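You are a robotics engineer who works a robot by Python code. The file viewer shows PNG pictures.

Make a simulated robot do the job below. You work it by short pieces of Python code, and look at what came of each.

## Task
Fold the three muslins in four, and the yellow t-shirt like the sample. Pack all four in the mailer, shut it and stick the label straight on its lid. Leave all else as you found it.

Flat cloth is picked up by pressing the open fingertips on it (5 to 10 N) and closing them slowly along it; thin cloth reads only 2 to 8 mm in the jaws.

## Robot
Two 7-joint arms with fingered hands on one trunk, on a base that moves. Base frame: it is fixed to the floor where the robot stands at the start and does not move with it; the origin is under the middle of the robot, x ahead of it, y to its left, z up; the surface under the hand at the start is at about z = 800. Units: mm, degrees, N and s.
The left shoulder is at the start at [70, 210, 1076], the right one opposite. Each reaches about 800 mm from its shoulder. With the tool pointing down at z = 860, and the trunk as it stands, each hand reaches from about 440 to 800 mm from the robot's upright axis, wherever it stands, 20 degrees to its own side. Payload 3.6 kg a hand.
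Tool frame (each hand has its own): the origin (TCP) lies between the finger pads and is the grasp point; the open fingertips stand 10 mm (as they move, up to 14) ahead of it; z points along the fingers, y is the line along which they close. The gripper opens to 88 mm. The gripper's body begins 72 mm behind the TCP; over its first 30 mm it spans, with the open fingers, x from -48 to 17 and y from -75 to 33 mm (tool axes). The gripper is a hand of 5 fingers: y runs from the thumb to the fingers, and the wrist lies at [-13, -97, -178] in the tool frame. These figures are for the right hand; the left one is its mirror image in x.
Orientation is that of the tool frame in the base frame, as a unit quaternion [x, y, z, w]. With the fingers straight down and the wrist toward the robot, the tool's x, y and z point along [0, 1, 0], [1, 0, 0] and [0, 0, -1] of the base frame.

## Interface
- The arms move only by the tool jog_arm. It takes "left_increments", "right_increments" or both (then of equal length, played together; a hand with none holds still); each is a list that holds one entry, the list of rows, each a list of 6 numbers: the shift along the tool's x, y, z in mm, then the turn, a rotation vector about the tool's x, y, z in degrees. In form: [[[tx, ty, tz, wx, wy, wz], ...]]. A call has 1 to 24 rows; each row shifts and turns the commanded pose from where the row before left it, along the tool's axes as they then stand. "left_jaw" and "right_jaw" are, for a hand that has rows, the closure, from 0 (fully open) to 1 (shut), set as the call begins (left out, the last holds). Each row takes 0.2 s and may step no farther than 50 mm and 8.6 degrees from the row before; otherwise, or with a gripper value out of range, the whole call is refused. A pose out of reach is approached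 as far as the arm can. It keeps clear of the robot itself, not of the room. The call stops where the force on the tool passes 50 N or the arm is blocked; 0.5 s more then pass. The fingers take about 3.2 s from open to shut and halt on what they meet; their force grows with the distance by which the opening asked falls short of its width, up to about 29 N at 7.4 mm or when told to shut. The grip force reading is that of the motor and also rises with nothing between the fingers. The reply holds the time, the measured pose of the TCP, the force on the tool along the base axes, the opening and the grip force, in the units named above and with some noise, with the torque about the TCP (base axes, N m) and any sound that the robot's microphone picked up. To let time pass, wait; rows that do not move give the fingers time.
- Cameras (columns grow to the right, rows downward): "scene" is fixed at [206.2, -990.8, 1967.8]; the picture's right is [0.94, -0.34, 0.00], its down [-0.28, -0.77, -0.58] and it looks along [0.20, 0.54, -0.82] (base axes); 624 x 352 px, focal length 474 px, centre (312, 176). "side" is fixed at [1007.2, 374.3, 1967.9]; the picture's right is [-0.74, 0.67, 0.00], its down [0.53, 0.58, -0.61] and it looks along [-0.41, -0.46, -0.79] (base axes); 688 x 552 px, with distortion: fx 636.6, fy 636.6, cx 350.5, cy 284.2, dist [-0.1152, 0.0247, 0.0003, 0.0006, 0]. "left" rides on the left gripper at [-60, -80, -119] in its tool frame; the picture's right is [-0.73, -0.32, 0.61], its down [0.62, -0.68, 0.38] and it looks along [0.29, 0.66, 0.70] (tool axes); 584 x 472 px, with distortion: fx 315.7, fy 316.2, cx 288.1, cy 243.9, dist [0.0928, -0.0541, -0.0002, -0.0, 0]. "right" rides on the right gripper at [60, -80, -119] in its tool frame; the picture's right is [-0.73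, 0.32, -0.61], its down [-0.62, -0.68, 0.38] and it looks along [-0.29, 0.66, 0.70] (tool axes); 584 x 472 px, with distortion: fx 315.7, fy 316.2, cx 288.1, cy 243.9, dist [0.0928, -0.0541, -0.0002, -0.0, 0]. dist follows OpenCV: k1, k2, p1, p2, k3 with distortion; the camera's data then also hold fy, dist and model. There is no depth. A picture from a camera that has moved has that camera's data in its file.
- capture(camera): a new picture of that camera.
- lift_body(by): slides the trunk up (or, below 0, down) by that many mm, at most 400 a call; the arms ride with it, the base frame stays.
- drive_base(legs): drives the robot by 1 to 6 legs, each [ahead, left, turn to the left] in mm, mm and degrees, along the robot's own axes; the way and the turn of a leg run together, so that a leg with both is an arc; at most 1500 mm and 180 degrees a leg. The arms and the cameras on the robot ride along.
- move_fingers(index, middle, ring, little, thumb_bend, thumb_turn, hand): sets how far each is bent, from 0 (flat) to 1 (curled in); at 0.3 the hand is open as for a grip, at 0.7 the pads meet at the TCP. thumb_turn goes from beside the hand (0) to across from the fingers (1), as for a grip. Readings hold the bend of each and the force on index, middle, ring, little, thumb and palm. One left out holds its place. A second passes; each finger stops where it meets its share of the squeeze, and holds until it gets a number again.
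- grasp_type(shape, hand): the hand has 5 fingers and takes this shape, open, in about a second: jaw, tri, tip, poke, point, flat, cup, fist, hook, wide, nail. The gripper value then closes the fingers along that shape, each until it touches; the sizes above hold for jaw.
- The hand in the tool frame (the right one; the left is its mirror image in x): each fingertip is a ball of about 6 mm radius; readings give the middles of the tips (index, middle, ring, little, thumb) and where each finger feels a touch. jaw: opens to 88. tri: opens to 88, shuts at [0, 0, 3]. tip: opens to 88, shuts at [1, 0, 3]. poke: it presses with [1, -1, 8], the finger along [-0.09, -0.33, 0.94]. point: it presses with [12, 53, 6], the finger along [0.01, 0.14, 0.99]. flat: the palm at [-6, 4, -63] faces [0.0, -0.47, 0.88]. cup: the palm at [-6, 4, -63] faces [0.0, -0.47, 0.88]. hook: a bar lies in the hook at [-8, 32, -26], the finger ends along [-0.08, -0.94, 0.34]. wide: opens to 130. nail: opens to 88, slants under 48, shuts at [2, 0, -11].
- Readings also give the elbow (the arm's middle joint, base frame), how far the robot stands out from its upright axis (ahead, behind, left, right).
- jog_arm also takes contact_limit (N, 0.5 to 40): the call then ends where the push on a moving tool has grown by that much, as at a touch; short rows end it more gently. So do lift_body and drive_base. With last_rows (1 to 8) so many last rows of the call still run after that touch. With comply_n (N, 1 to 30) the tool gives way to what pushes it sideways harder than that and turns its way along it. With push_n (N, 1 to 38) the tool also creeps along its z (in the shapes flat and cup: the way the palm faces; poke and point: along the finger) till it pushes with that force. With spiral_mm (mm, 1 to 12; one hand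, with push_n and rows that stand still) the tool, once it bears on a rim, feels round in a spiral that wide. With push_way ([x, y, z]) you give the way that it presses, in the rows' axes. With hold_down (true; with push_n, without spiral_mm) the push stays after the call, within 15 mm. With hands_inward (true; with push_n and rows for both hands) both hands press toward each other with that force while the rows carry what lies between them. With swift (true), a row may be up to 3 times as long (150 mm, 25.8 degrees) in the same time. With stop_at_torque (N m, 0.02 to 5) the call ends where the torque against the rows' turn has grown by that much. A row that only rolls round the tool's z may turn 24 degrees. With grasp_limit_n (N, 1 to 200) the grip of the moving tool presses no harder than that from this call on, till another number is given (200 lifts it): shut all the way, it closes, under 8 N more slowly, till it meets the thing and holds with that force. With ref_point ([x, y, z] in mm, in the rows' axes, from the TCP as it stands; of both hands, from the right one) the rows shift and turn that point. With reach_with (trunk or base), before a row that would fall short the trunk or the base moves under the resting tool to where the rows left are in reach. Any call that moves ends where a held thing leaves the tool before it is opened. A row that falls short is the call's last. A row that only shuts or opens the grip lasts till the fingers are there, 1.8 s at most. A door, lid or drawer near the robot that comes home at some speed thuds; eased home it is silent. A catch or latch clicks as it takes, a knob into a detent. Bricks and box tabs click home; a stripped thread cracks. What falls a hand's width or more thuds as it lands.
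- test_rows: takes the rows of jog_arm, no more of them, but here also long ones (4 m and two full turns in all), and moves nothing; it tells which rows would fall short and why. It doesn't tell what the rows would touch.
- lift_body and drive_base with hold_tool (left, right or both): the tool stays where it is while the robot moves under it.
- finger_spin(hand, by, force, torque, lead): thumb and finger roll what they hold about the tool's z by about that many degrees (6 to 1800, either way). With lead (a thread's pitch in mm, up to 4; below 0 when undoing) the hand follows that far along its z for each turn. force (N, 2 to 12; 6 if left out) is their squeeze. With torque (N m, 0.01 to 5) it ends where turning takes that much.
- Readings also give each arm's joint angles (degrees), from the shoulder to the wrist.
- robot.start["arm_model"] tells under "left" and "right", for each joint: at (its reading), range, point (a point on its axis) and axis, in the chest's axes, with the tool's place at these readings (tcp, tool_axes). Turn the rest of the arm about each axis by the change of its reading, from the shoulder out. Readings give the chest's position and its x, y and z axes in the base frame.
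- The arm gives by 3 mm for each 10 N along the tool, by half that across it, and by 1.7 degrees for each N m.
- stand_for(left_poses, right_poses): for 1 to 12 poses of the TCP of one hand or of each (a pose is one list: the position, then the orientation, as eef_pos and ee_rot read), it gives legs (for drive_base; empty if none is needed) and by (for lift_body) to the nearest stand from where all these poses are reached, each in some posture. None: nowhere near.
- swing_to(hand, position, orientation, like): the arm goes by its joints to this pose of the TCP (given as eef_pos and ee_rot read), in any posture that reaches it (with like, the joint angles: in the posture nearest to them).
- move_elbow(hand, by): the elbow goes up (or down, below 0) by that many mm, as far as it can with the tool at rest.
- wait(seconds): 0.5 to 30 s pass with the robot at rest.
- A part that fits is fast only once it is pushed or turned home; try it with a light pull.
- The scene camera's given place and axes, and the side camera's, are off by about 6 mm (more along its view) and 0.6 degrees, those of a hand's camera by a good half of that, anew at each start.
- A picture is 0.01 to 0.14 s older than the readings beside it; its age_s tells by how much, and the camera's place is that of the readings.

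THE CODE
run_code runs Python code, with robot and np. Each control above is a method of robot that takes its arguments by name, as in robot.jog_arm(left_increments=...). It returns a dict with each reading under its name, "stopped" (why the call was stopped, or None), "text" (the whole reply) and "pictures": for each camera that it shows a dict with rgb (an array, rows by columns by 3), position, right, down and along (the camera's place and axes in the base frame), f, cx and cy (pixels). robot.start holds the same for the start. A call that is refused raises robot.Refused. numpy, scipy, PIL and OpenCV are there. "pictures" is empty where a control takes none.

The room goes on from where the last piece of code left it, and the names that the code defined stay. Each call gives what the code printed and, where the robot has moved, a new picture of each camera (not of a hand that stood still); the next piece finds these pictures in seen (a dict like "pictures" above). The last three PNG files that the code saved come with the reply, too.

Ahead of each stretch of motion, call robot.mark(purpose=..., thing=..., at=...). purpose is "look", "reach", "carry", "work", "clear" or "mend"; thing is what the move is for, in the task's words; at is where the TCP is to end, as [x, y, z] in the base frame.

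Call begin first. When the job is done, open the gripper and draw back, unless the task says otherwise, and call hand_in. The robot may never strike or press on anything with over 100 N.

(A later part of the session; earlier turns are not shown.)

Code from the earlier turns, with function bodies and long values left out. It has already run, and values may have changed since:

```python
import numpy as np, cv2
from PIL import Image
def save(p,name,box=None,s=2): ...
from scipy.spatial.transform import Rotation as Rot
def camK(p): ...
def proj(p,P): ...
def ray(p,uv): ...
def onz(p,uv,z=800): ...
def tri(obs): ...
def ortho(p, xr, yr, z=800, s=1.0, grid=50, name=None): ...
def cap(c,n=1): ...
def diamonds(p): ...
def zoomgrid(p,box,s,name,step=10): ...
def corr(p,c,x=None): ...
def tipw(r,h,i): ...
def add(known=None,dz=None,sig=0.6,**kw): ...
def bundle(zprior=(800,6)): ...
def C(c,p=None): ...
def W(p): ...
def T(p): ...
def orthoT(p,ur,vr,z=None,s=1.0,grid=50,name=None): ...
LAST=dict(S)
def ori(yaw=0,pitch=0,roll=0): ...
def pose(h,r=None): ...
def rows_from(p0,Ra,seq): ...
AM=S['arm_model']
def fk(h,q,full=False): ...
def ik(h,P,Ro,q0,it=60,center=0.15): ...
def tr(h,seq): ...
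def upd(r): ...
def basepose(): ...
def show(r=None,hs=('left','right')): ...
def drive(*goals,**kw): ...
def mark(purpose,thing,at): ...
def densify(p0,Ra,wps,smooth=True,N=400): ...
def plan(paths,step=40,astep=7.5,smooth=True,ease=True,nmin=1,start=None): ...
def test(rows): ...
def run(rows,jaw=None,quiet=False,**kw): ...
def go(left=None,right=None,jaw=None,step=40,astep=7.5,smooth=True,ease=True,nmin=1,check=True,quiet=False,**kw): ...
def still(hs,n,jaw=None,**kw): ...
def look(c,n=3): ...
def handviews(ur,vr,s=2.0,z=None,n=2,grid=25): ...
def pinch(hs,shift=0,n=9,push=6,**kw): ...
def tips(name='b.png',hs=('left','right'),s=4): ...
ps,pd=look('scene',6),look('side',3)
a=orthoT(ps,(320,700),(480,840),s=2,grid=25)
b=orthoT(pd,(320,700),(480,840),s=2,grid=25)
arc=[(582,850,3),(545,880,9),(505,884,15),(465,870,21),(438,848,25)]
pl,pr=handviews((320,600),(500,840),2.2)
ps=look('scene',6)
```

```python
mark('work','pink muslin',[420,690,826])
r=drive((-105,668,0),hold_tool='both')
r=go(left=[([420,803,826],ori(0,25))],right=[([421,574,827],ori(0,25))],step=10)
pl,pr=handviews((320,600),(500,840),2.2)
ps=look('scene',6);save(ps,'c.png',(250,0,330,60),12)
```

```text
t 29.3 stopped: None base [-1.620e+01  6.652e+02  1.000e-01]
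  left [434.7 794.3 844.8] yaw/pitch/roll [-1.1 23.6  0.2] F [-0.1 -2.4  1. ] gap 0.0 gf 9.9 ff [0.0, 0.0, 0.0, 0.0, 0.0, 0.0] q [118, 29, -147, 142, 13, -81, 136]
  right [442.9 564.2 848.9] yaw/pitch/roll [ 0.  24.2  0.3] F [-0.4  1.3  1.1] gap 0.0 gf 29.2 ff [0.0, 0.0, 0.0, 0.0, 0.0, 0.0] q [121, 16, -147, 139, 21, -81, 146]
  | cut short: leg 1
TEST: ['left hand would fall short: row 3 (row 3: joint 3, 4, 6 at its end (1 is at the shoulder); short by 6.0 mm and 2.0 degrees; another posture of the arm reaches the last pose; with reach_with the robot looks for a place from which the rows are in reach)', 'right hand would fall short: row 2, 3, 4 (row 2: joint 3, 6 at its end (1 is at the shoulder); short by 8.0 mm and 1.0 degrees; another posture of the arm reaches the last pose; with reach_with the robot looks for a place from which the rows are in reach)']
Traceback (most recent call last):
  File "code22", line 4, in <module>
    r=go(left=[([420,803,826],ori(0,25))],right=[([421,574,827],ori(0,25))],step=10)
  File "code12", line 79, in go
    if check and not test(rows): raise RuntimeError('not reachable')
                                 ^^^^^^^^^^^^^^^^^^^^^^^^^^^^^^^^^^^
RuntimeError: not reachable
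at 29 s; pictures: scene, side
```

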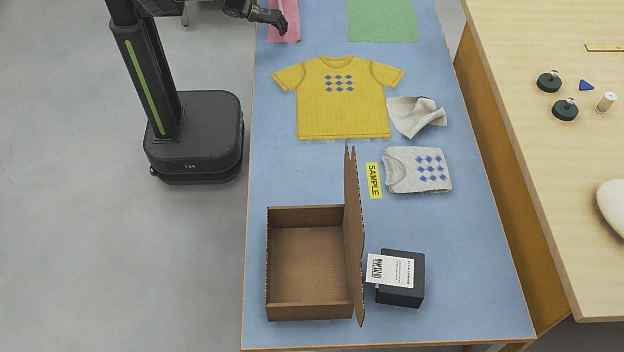

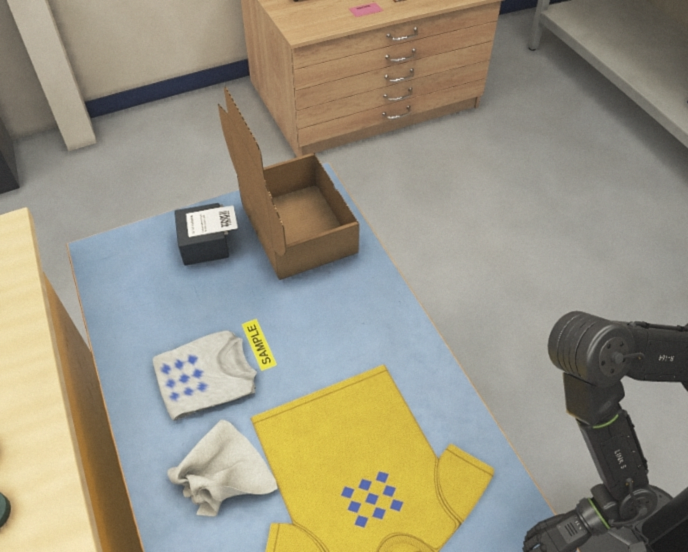

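```python
def chest(base=None,z=None):
    u,v,hd=base if base is not None else basepose()
    z=LAST['chest position'][2] if z is None else z
    Rb=Rot.from_euler('z',hd,degrees=True)
    return np.array([u,v,z])+Rb.apply([2,-1.5,0]),Rb
def tochest(p,Rr,base=None,z=None):
    c,Rb=chest(base,z); return Rb.inv().apply(np.asarray(p,float)-c),(Rb.inv()*Rr).as_matrix()
def selfmotion(h,P,Ro,q0,n=70,st=4):
    lo,hi=np.array(AM[h]['range']).T;out=[]
    for sgn in (1,-1):
        q=np.array(q0,float);prev=None;lst=[]
        for k in range(n):
            for j in range(4):
                p,Rm,pts,axs=fk(h,q,True);e=np.r_[(P-p)/300,Rot.from_matrix(Ro@Rm.T).as_rotvec()]
                J=np.r_[np.cross(axs,p-pts).T/300,axs.T];q=q+np.degrees(np.linalg.pinv(J,1e-4)@e)
            nv=np.linalg.svd(J)[2][-1]
            if prev is None: nv=nv*sgn*np.sign(nv[2])
            elif nv@prev<0: nv=-nv
            prev=nv;lst.append((q.copy(),np.min(np.minimum(q-lo,hi-q)),pts[3].copy()));q=q+nv*st
        out=lst[::-1]+out[1:] if sgn==-1 else lst
    return out
for h in ('left','right'):
    P,Ro=tochest(*pose(h)); print(h,P.round(),fk(h,LAST[h+'_joint angles'])[0].round())
    for q,m,e in selfmotion(h,P,Ro,LAST[h+'_joint angles'],50,5)[::4]: print('  ',q.round().astype(int),round(m),e.round())
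```

```text
left [ 449.  130. -230.] [ 448.  132. -228.]
   [  80  -82 -253  141   -4  -59  269] -106 [135. -88. -20.]
   [  94  -81 -239  141   -3  -59  266] -94 [140. -88. -10.]
   [ 107  -80 -225  141   -2  -59  263] -91 [147. -86.   3.]
   [ 120  -76 -211  141   -1  -59  258] -86 [157. -82.  22.]
   [ 130  -69 -198  141    2  -59  249] -77 [175. -72.  54.]
   [ 135  -59 -188  141    5  -60  236] -64 [202. -49.  94.]
   [ 137  -47 -182  141    8  -61  222] -50 [231. -13. 133.]
   [ 137  -35 -177  141   11  -63  208] -36 [260.  35. 163.]
   [ 135  -22 -172  141   14  -66  193] -25 [286.  92. 182.]
   [ 133  -10 -167  141   15  -70  179] -20 [307. 154. 186.]
   [ 130    3 -162  141   16  -73  166] -15 [321. 218. 175.]
   [ 125   15 -156  141   15  -77  152] -9 [328. 280. 151.]
   [ 119   26 -149  141   14  -80  139] -2 [327. 333. 115.]
   [ 111   36 -139  141   12  -83  127] -2 [319. 375.  72.]
   [ 101   43 -129  141   10  -85  116] -4 [307. 405.  27.]
   [  90   48 -117  141    8  -87  106] -6 [292. 423. -15.]
   [  77   51 -104  141    6  -88   98] -7 [276. 432. -54.]
   [ 65  52 -91 141   4 -88  90] -7 [260. 436. -90.]
   [ 52  51 -78 141   2 -89  81] -8 [ 242.  433. -126.]
   [ 40  49 -65 141  -1 -89  73] -8 [ 222.  424. -162.]
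   [ 29  44 -53 141  -3 -88  63] -7 [ 199.  407. -200.]
   [ 19  37 -42 141  -6 -88  52] -7 [ 172.  379. -237.]
   [ 10  27 -32 141  -9 -86  40] -5 [ 144.  338. -271.]
   [  4  16 -25 141 -11 -84  27] -3 [ 116.  286. -295.]
   [ -1   4 -18 141 -14 -81  14] 0 [  92.  225. -307.]
right [ 457. -100. -226.] [ 455.  -98. -224.]
   [  85  -87 -249  138   -5  -52  272] -102 [112.  96. -14.]
   [  99  -86 -235  138   -4  -52  271] -99 [114.  96.  -9.]
   [ 113  -85 -221  138   -4  -51  269] -97 [117.  95.  -3.]
   [ 126  -83 -207  138   -2  -51  266] -94 [123.  94.   8.]
   [ 138  -78 -193  138    0  -51  259] -87 [135.  90.  32.]
   [ 143  -69 -184  138    5  -52  246] -74 [160.  77.  72.]
   [ 143  -58 -178  138   10  -53  231] -59 [190.  51. 114.]
   [ 142  -46 -174  138   15  -56  217] -45 [221.  14. 149.]
   [ 140  -34 -170  138   19  -60  202] -30 [253. -34. 174.]
   [ 137  -22 -166  138   21  -64  188] -19 [282. -89. 187.]
   [ 133   -9 -161  138   22  -69  175] -14 [ 307. -150.  186.]
   [ 128    3 -156  138   22  -74  162] -9 [ 325. -212.  170.]
   [ 122   14 -149  138   21  -79  149] -2 [ 336. -269.  141.]
   [ 115   24 -141  138   18  -83  136] -2 [ 338. -319.  101.]
   [ 106   33 -131  138   16  -87  125] -6 [ 333. -356.   55.]
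   [  95   39 -121  138   12  -89  114] -8 [ 323. -382.    9.]
   [  84   43 -109  138    9  -91  104] -10 [ 309. -398.  -35.]
   [ 72  45 -96 138   6 -93  95] -12 [ 293. -405.  -77.]
   [ 59  45 -84 138   2 -93  86] -12 [ 274. -405. -118.]
   [ 47  43 -72 138  -1 -93  77] -12 [ 253. -398. -157.]
   [ 36  39 -60 138  -5 -93  67] -12 [ 229. -383. -196.]
   [ 25  33 -49 138  -9 -92  56] -11 [ 201. -358. -234.]
   [ 16  25 -39 138 -13 -89  44] -8 [ 170. -321. -268.]
   [  9  15 -31 138 -16 -86  32] -5 [ 138. -273. -293.]
   [  3   3 -25 138 -19 -82  19] -1 [ 109. -215. -305.]
at 29 s; pictures: none, as the robot has not moved
```

```python
mark('work','pink muslin',[422,690,824])
r=go(left=[([421,803,824],ori(0,10))],right=[([422,574,825],ori(0,10))],step=8,astep=4)
pl,pr=handviews((320,600),(500,840),2.2)
ps=look('scene',6);save(ps,'c.png',(250,0,330,60),12)
```

```text
t 31.0 stopped: None base [-1.620e+01  6.652e+02  1.000e-01]
  left [420.7 803.4 823.7] yaw/pitch/roll [0.1 9.7 0.1] F [ 0.5 -1.3  1. ] gap 0.0 gf 10.0 ff [0.0, 0.1, 0.1, 0.1, 0.0, 0.0] q [116, 37, -141, 139, 26, -70, 124]
  right [421.9 574.1 825.3] yaw/pitch/roll [-0.  10.2  0.1] F [-0.7  0.2  0.7] gap 0.0 gf 29.7 ff [0.0, 0.1, 0.1, 0.0, 0.0, 0.0] q [120, 20, -142, 136, 33, -69, 136]
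  | left joints allow a turn about the tool's z of: [50.0, -60.0] | right joints allow a turn about the tool's z of: [60.0, -60.0]
at 31 s; pictures: scene, right, left, side, a.png, c.png
```

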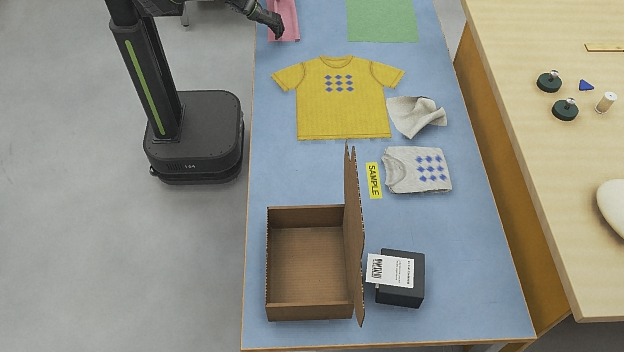

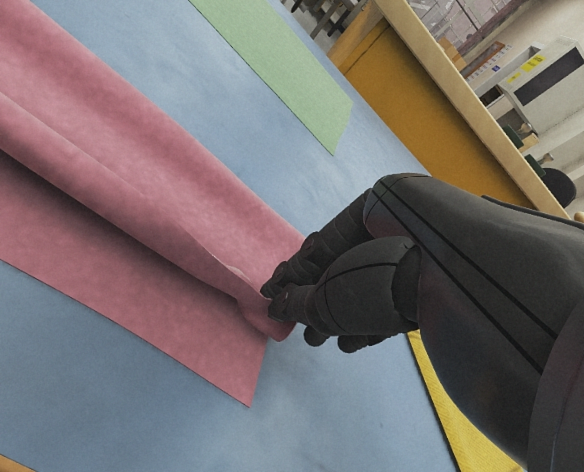

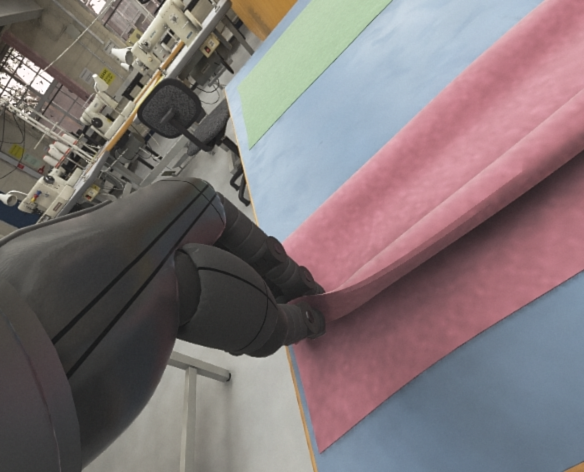

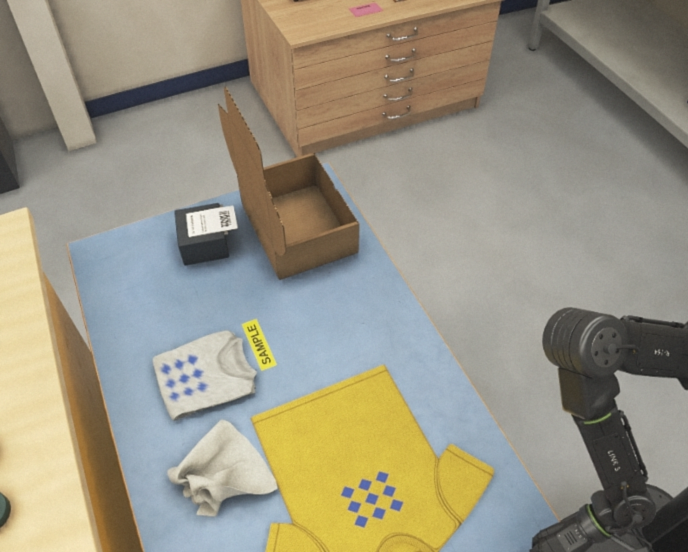

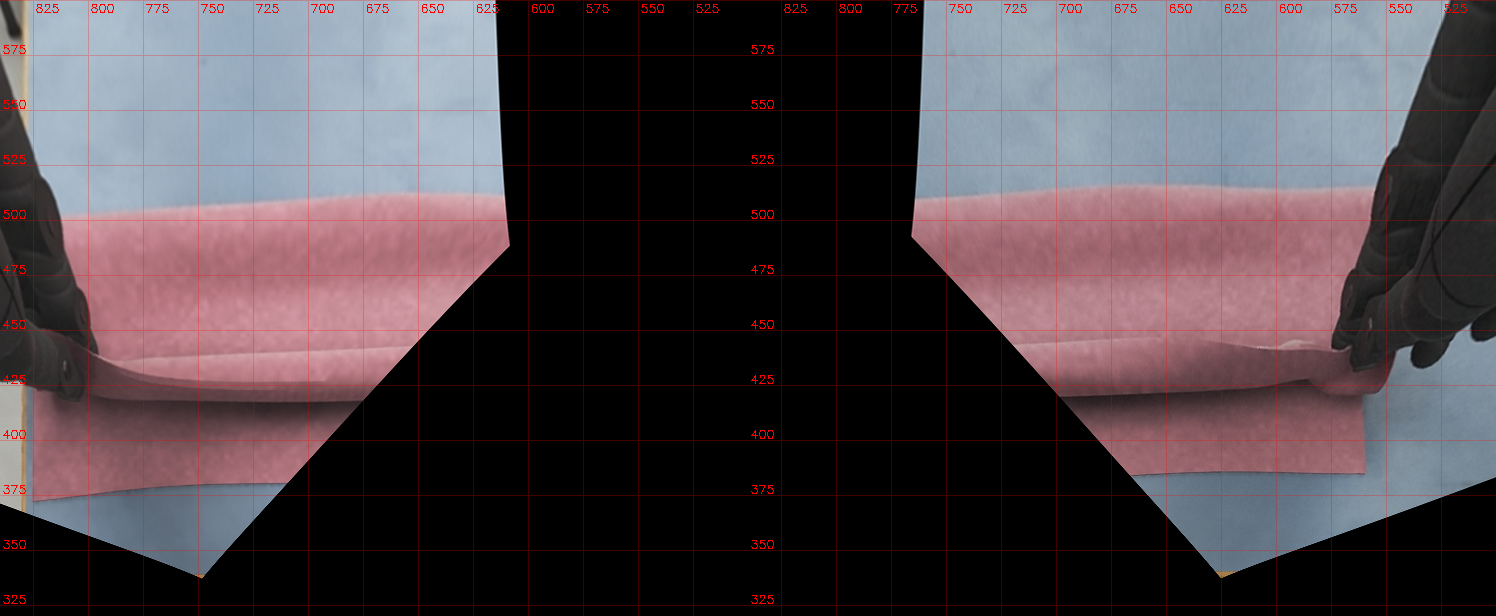

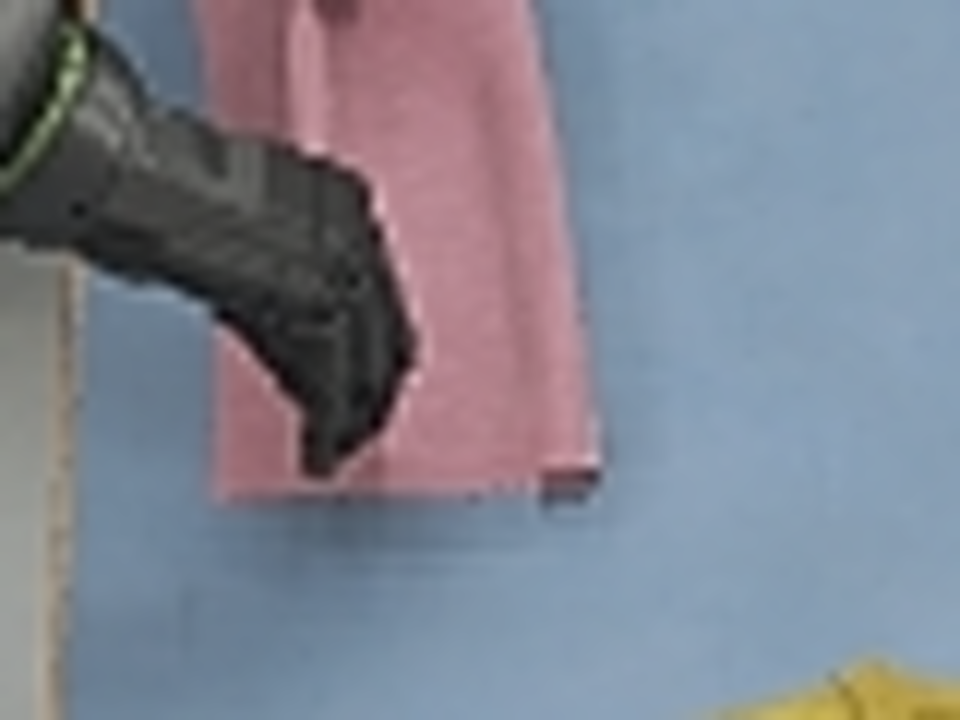

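```python
mark('clear','pink muslin',[405,690,826])
r=go(left=[([405,803,826],ori(0,4))],right=[([406,574,827],ori(0,4))],jaw=0.65,nmin=6,ease=False)
pl,pr=handviews((320,600),(500,840),2.2)
ps=look('scene',6);save(ps,'c.png',(250,0,330,60),12)
```

```text
t 32.7 stopped: None base [-1.620e+01  6.652e+02  1.000e-01]
  left [405.1 802.1 826.6] yaw/pitch/roll [-0.   4.1 -0.3] F [ 0.1 -1.1  0. ] gap 30.1 gf 0.1 ff [0.1, 0.0, 0.0, 0.0, 0.1, 0.1] q [115, 41, -136, 140, 35, -69, 116]
  right [406.2 574.5 827.3] yaw/pitch/roll [-0.   3.8 -0.1] F [-0.7 -0.4 -0.4] gap 31.8 gf 0.0 ff [0.0, 0.1, 0.1, 0.0, 0.0, 0.0] q [120, 23, -138, 137, 41, -66, 129]
  | left joints allow a turn about the tool's z of: [50.0, -80.0] | right joints allow a turn about the tool's z of: [90.0, -60.0]
at 33 s; pictures: scene, right, left, side, a.png, c.png
```

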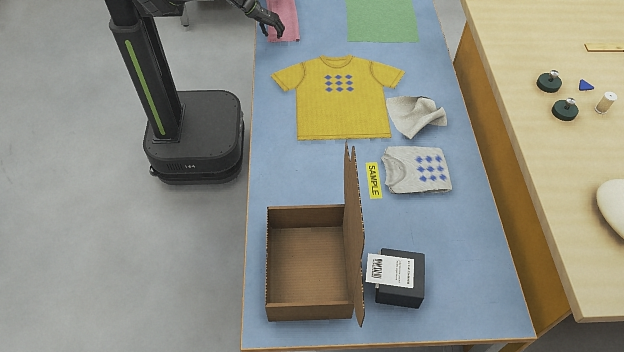

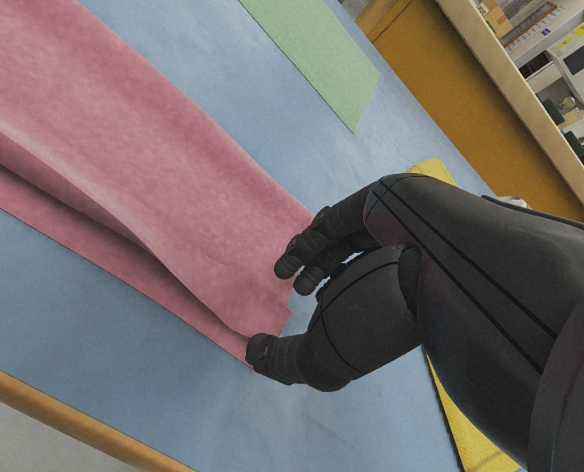

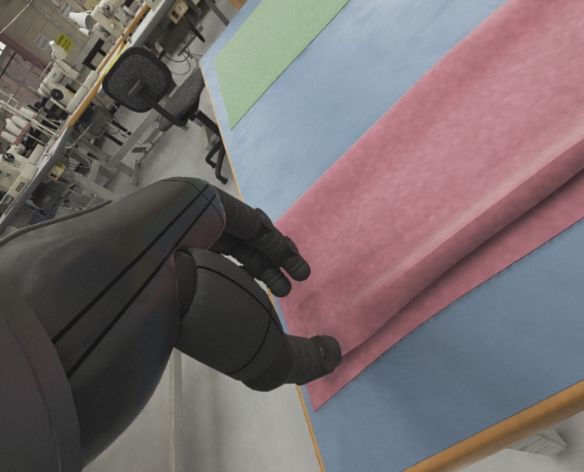

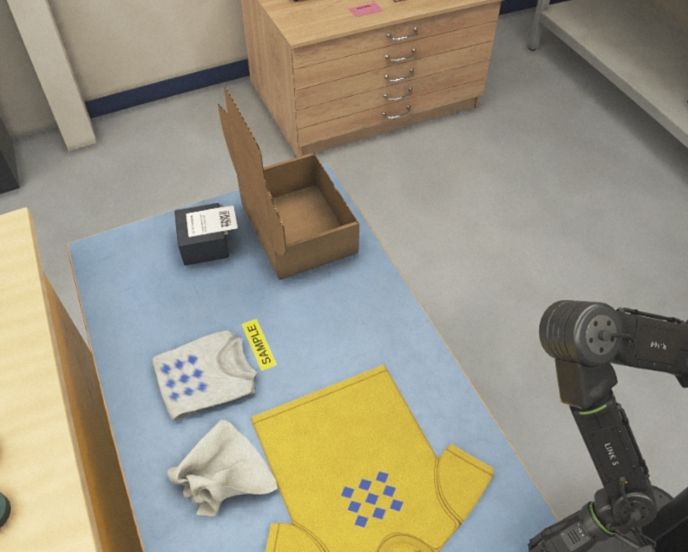

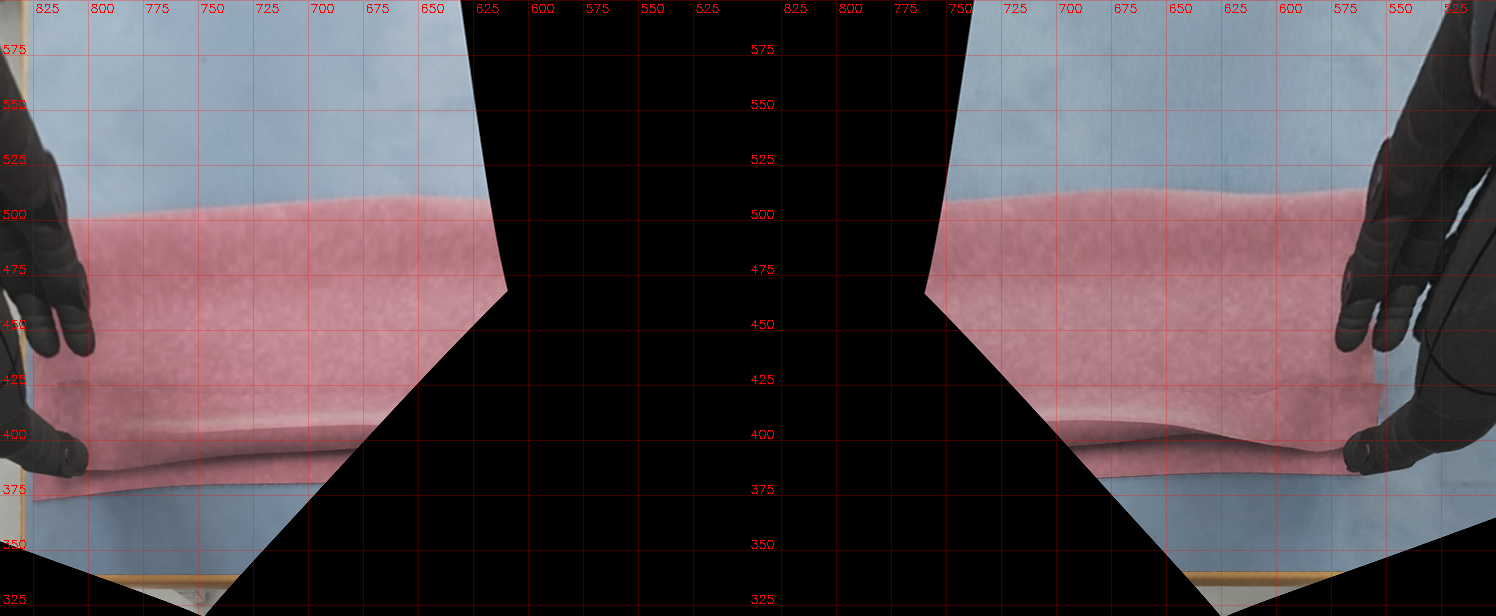

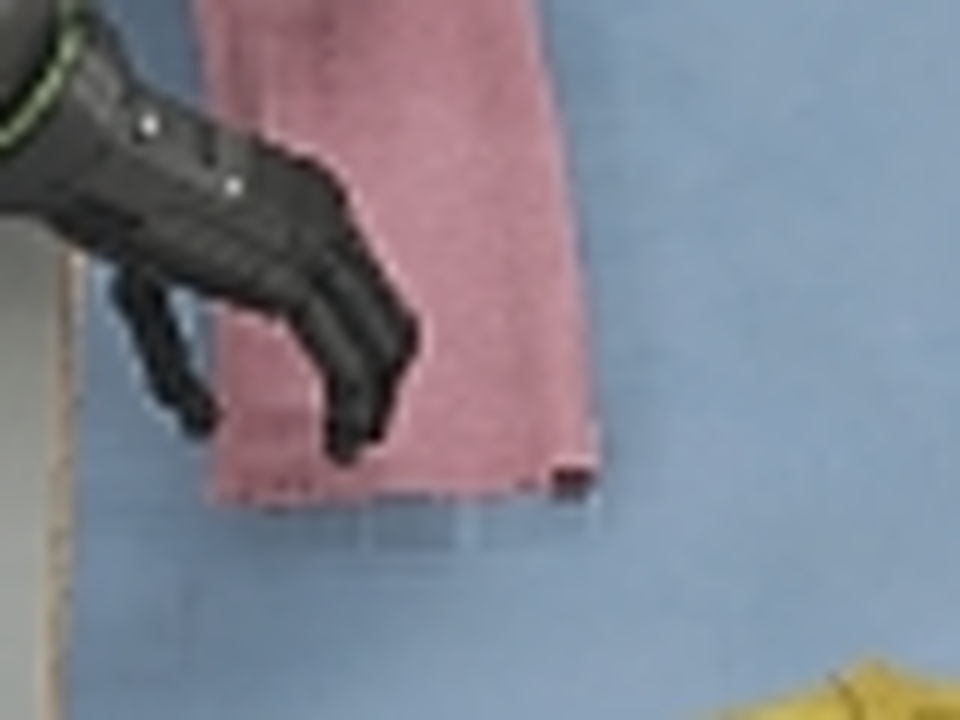

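```python
mark('mend','pink muslin',[340,690,815])
r=go(left=[([414,792,814.5],ori(0,-3))],right=[([415,588,814.5],ori(0,-3))],step=6,quiet=True)
show()
r=drive((-86,665,0))
pl,pr=handviews((320,600),(500,840),2.2)
ps=look('scene',6);save(ps,'c.png',(250,0,330,60),12)
```

```text
t 34.6 stopped: None base [-1.620e+01  6.652e+02  1.000e-01]
  left [414.  792.1 814.1] yaw/pitch/roll [-0.  -2.8  0.1] F [-0.8  0.1 -0.3] gap 30.1 gf 0.1 ff [0.0, 0.0, 0.0, 0.1, 0.1, 0.1] q [111, 41, -130, 134, 45, -66, 107]
  right [415.  587.6 813.8] yaw/pitch/roll [-0.  -2.9 -0.1] F [-1.6 -0.1  0.3] gap 31.8 gf 0.1 ff [0.0, 0.0, 0.0, 0.0, 0.1, 0.1] q [114, 26, -131, 130, 50, -64, 118]
  | left joints allow a turn about the tool's z of: [50.0, -110.0] | right joints allow a turn about the tool's z of: [110.0, -50.0]
t 36.3 stopped: None base [-8.690e+01  6.616e+02 -1.000e-01]
  left [344.7 791.5 813.6] yaw/pitch/roll [-0.  -2.8  0.1] F [-0.5  0.5  0. ] gap 30.1 gf 0.0 ff [0.1, 0.1, 0.0, 0.1, 0.0, 0.1] q [111, 41, -130, 134, 45, -66, 107]
  right [345.4 586.9 813.3] yaw/pitch/roll [-0.2 -3.  -0.1] F [-0.4  0.4 -0.2] gap 31.5 gf 0.1 ff [0.0, 0.1, 0.0, 0.1, 0.0, 0.0] q [114, 26, -131, 130, 50, -64, 118]
at 36 s; pictures: scene, right, left, side, a.png, c.png
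```

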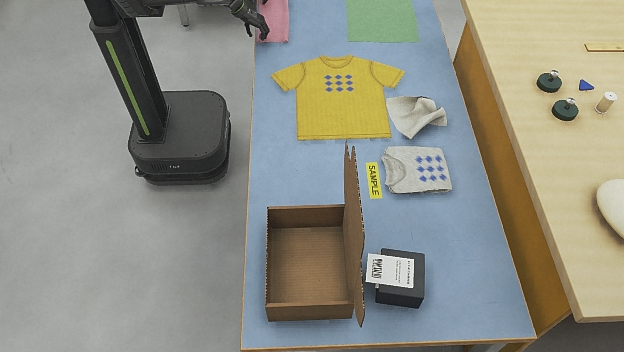

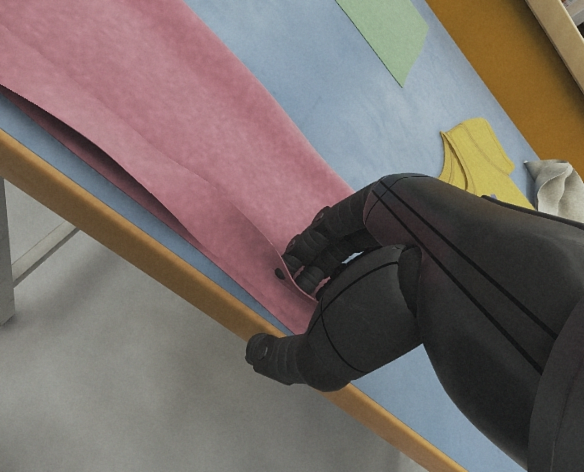

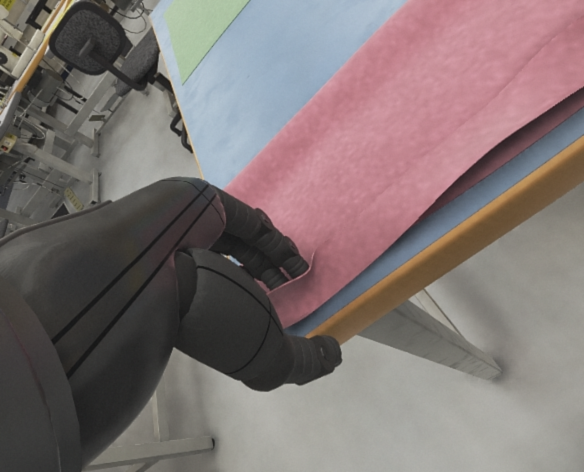

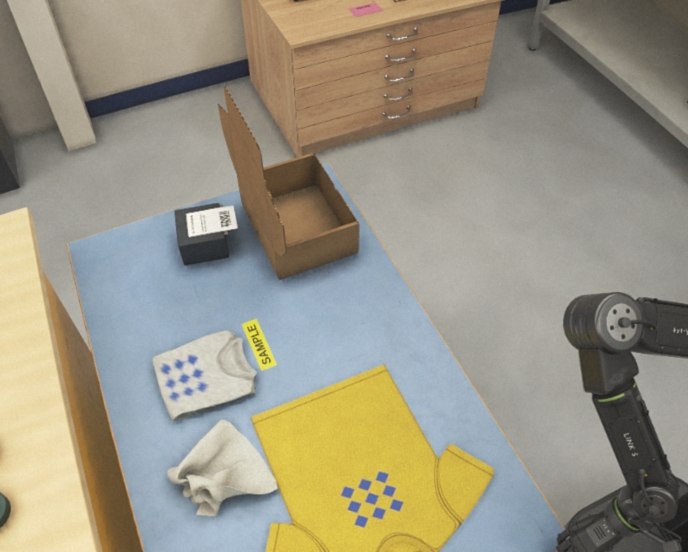

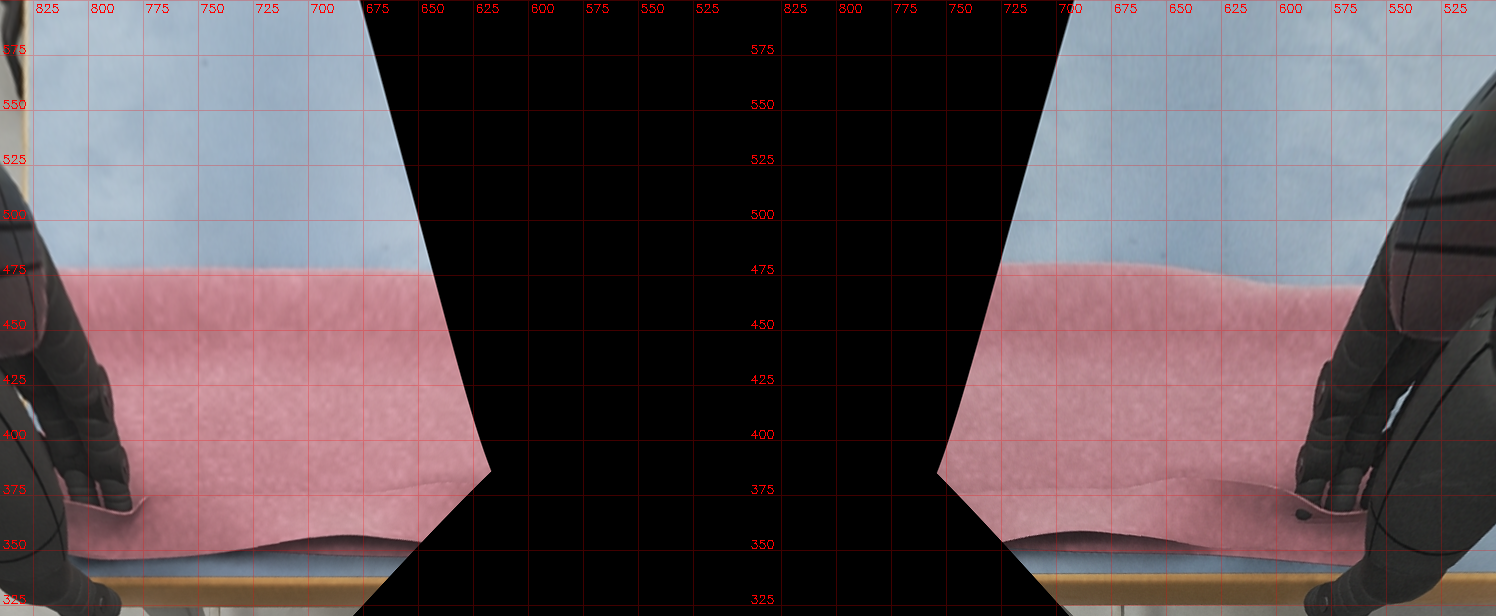

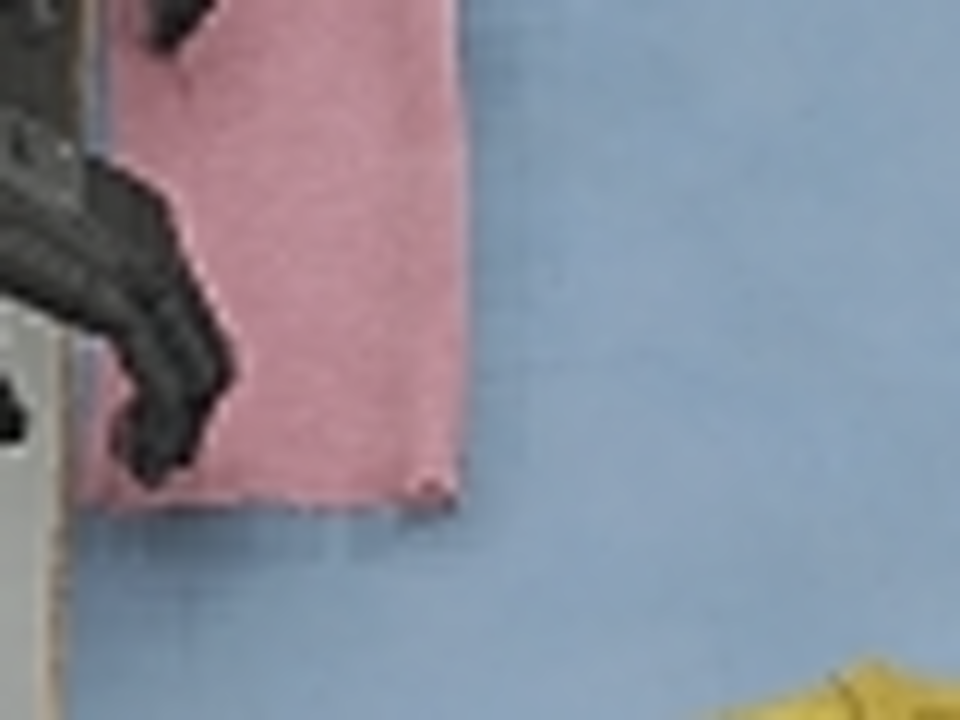

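```python
pl,pr=look('left',6),look('right',6)
def enh(im,g=2.0):
    im=im.astype(np.float32);b=cv2.GaussianBlur(im,(0,0),12);return np.clip(b+(im-b)*g,0,255).astype(np.uint8)
save(enh(pl['rgb']),'a.png',(230,30,584,360),4);save(enh(pr['rgb']),'b.png',(0,30,360,360),4)
```

```text
at 36 s; pictures: a.png, b.png
```

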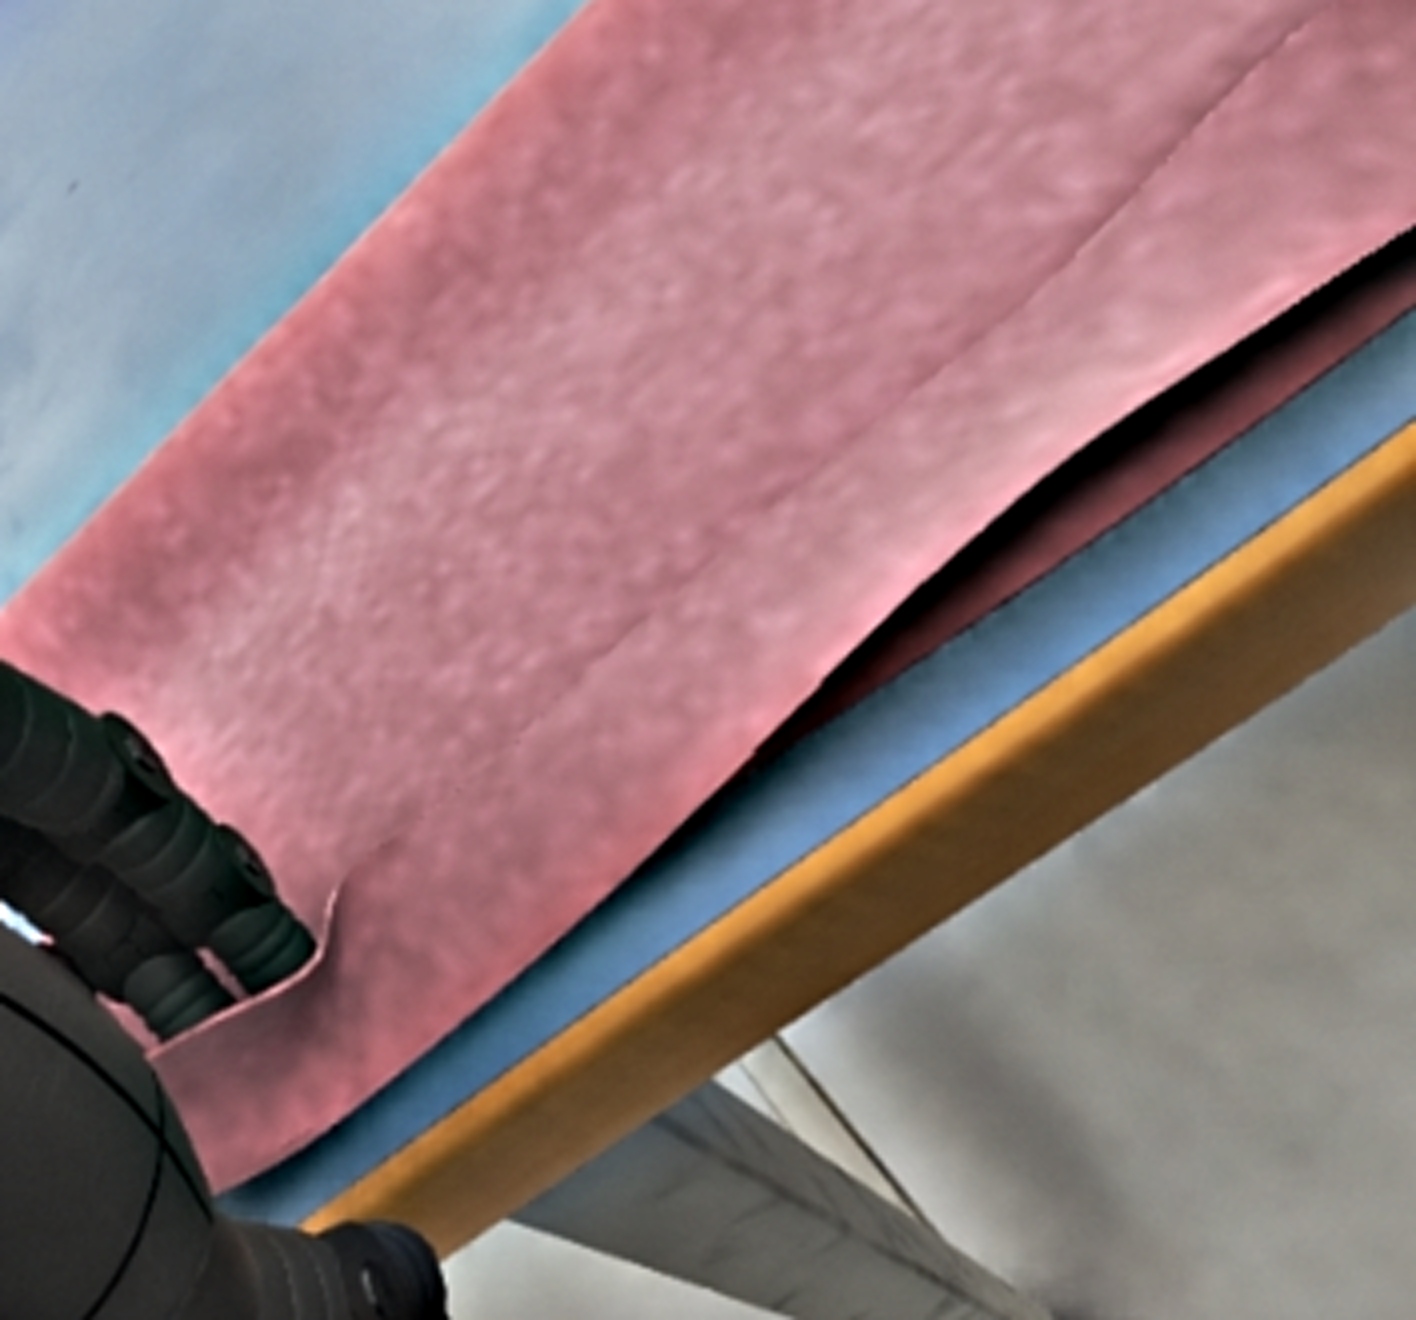

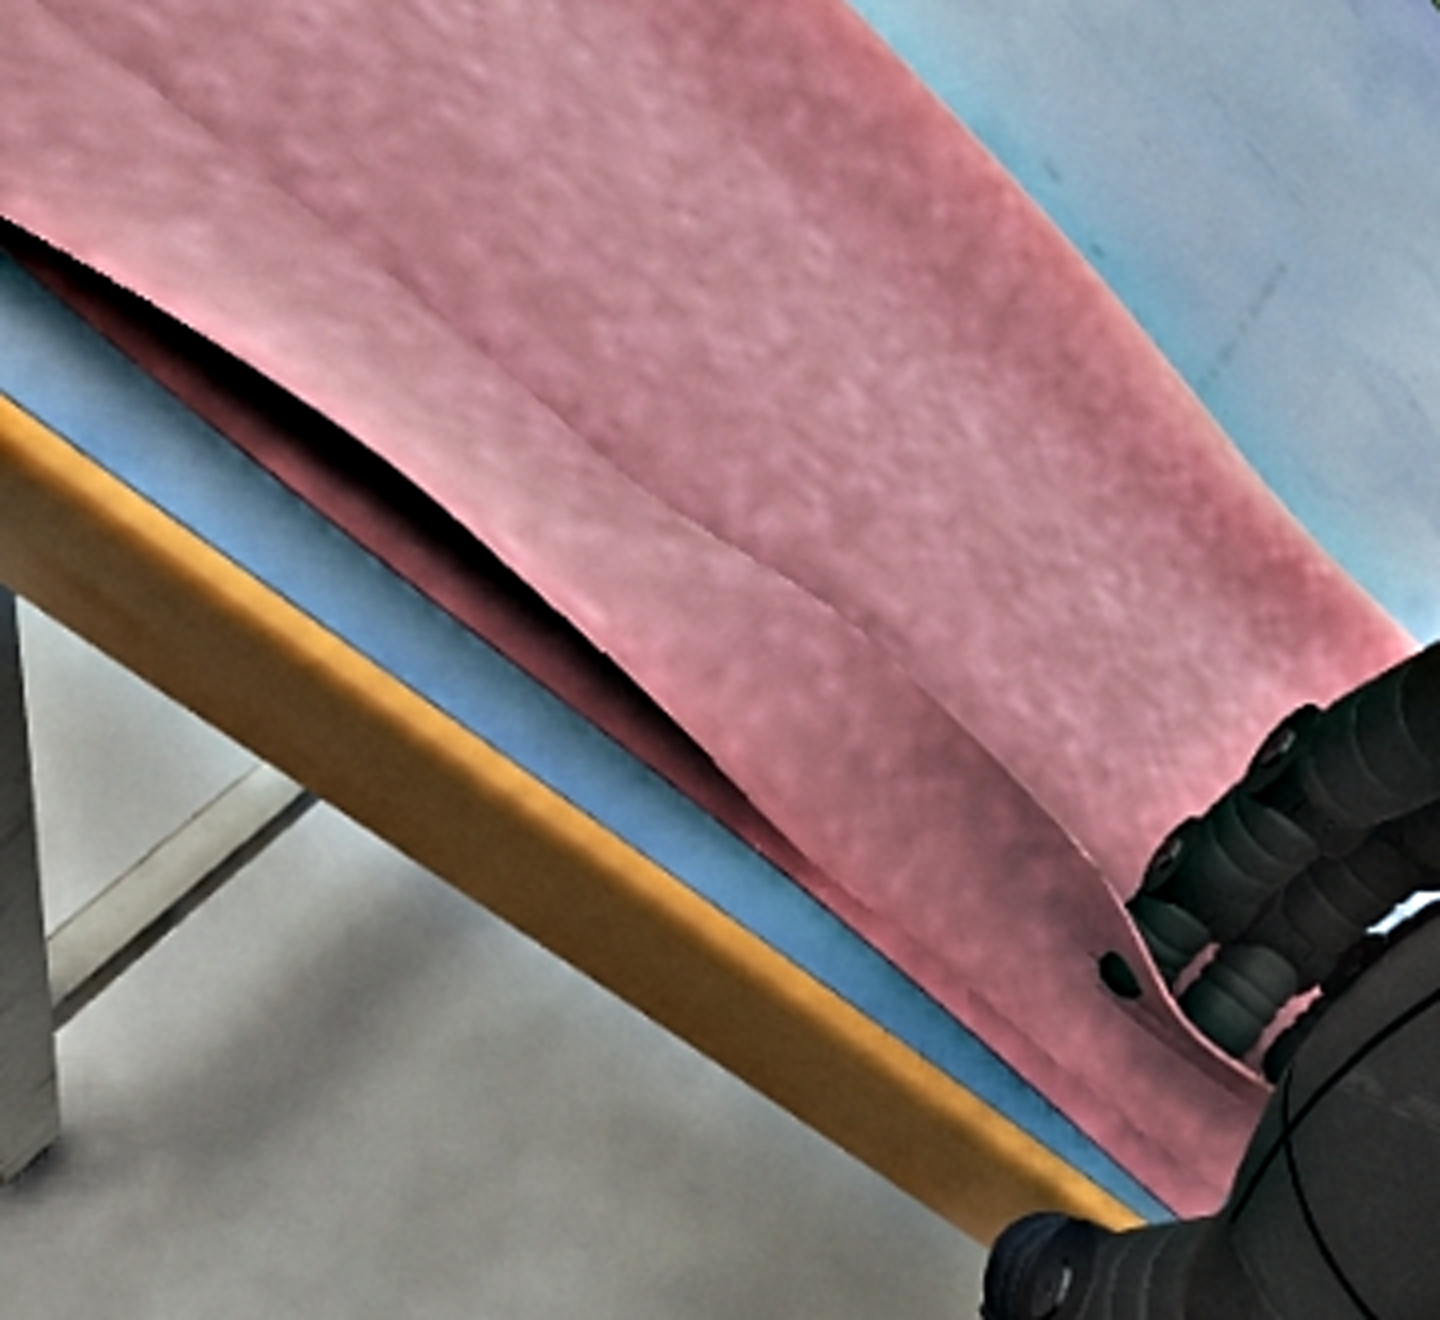

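```python
mark('mend','pink muslin',[349,690,821])
pL,_=pose('left');pR,_=pose('right')
rows=plan({'left':[([348,pL[1],821],ori(0,-3))],'right':[([348,pR[1],821],ori(0,-3))]},nmin=6,ease=False)
rows={h:r_+[[0.]*6]*3 for h,r_ in rows.items()}
r=run(rows,jaw=1,grasp_limit_n=10)
print(LAST['left_fingertips'],LAST['right_fingertips'])
pl,pr=look('left',4),look('right',4)
save(enh(pl['rgb'],1.5),'a.png',(230,100,584,400),3);save(enh(pr['rgb'],1.5),'b.png',(0,100,360,400),3)
```

```text
t 38.5 stopped: None base [-8.690e+01  6.616e+02 -1.000e-01]
  left [347.3 791.5 821.1] yaw/pitch/roll [-0.  -2.8  0.1] F [-0.9 -0.3  0.6] gap 0.0 gf 10.2 ff [0.0, 0.0, 0.0, 0.0, 0.0, 0.0] q [112, 41, -130, 134, 47, -65, 106]
  right [347.7 586.8 820.9] yaw/pitch/roll [-0.2 -2.9 -0.1] F [-1.   0.5 -1.6] gap 0.0 gf 10.3 ff [0.0, 0.0, 0.0, 0.0, 0.0, 0.0] q [115, 26, -131, 130, 51, -64, 116]
  | left joints allow a turn about the tool's z of: [50.0, -110.0] | right joints allow a turn about the tool's z of: [110.0, -50.0]
[[-3.6, 3.9, 3.9], [9.1, -1.5, 4.5], [23.1, -1.0, -0.2], [36.3, -0.3, -10.2], [-0.7, -6.1, 4.1]] [[1.6, 3.0, 2.8], [-9.1, 0.8, 3.9], [-22.2, -1.9, -0.2], [-35.7, -0.4, -10.1], [-1.9, -6.0, 3.2]]
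at 39 s; pictures: scene, right, left, side, a.png, b.png
```

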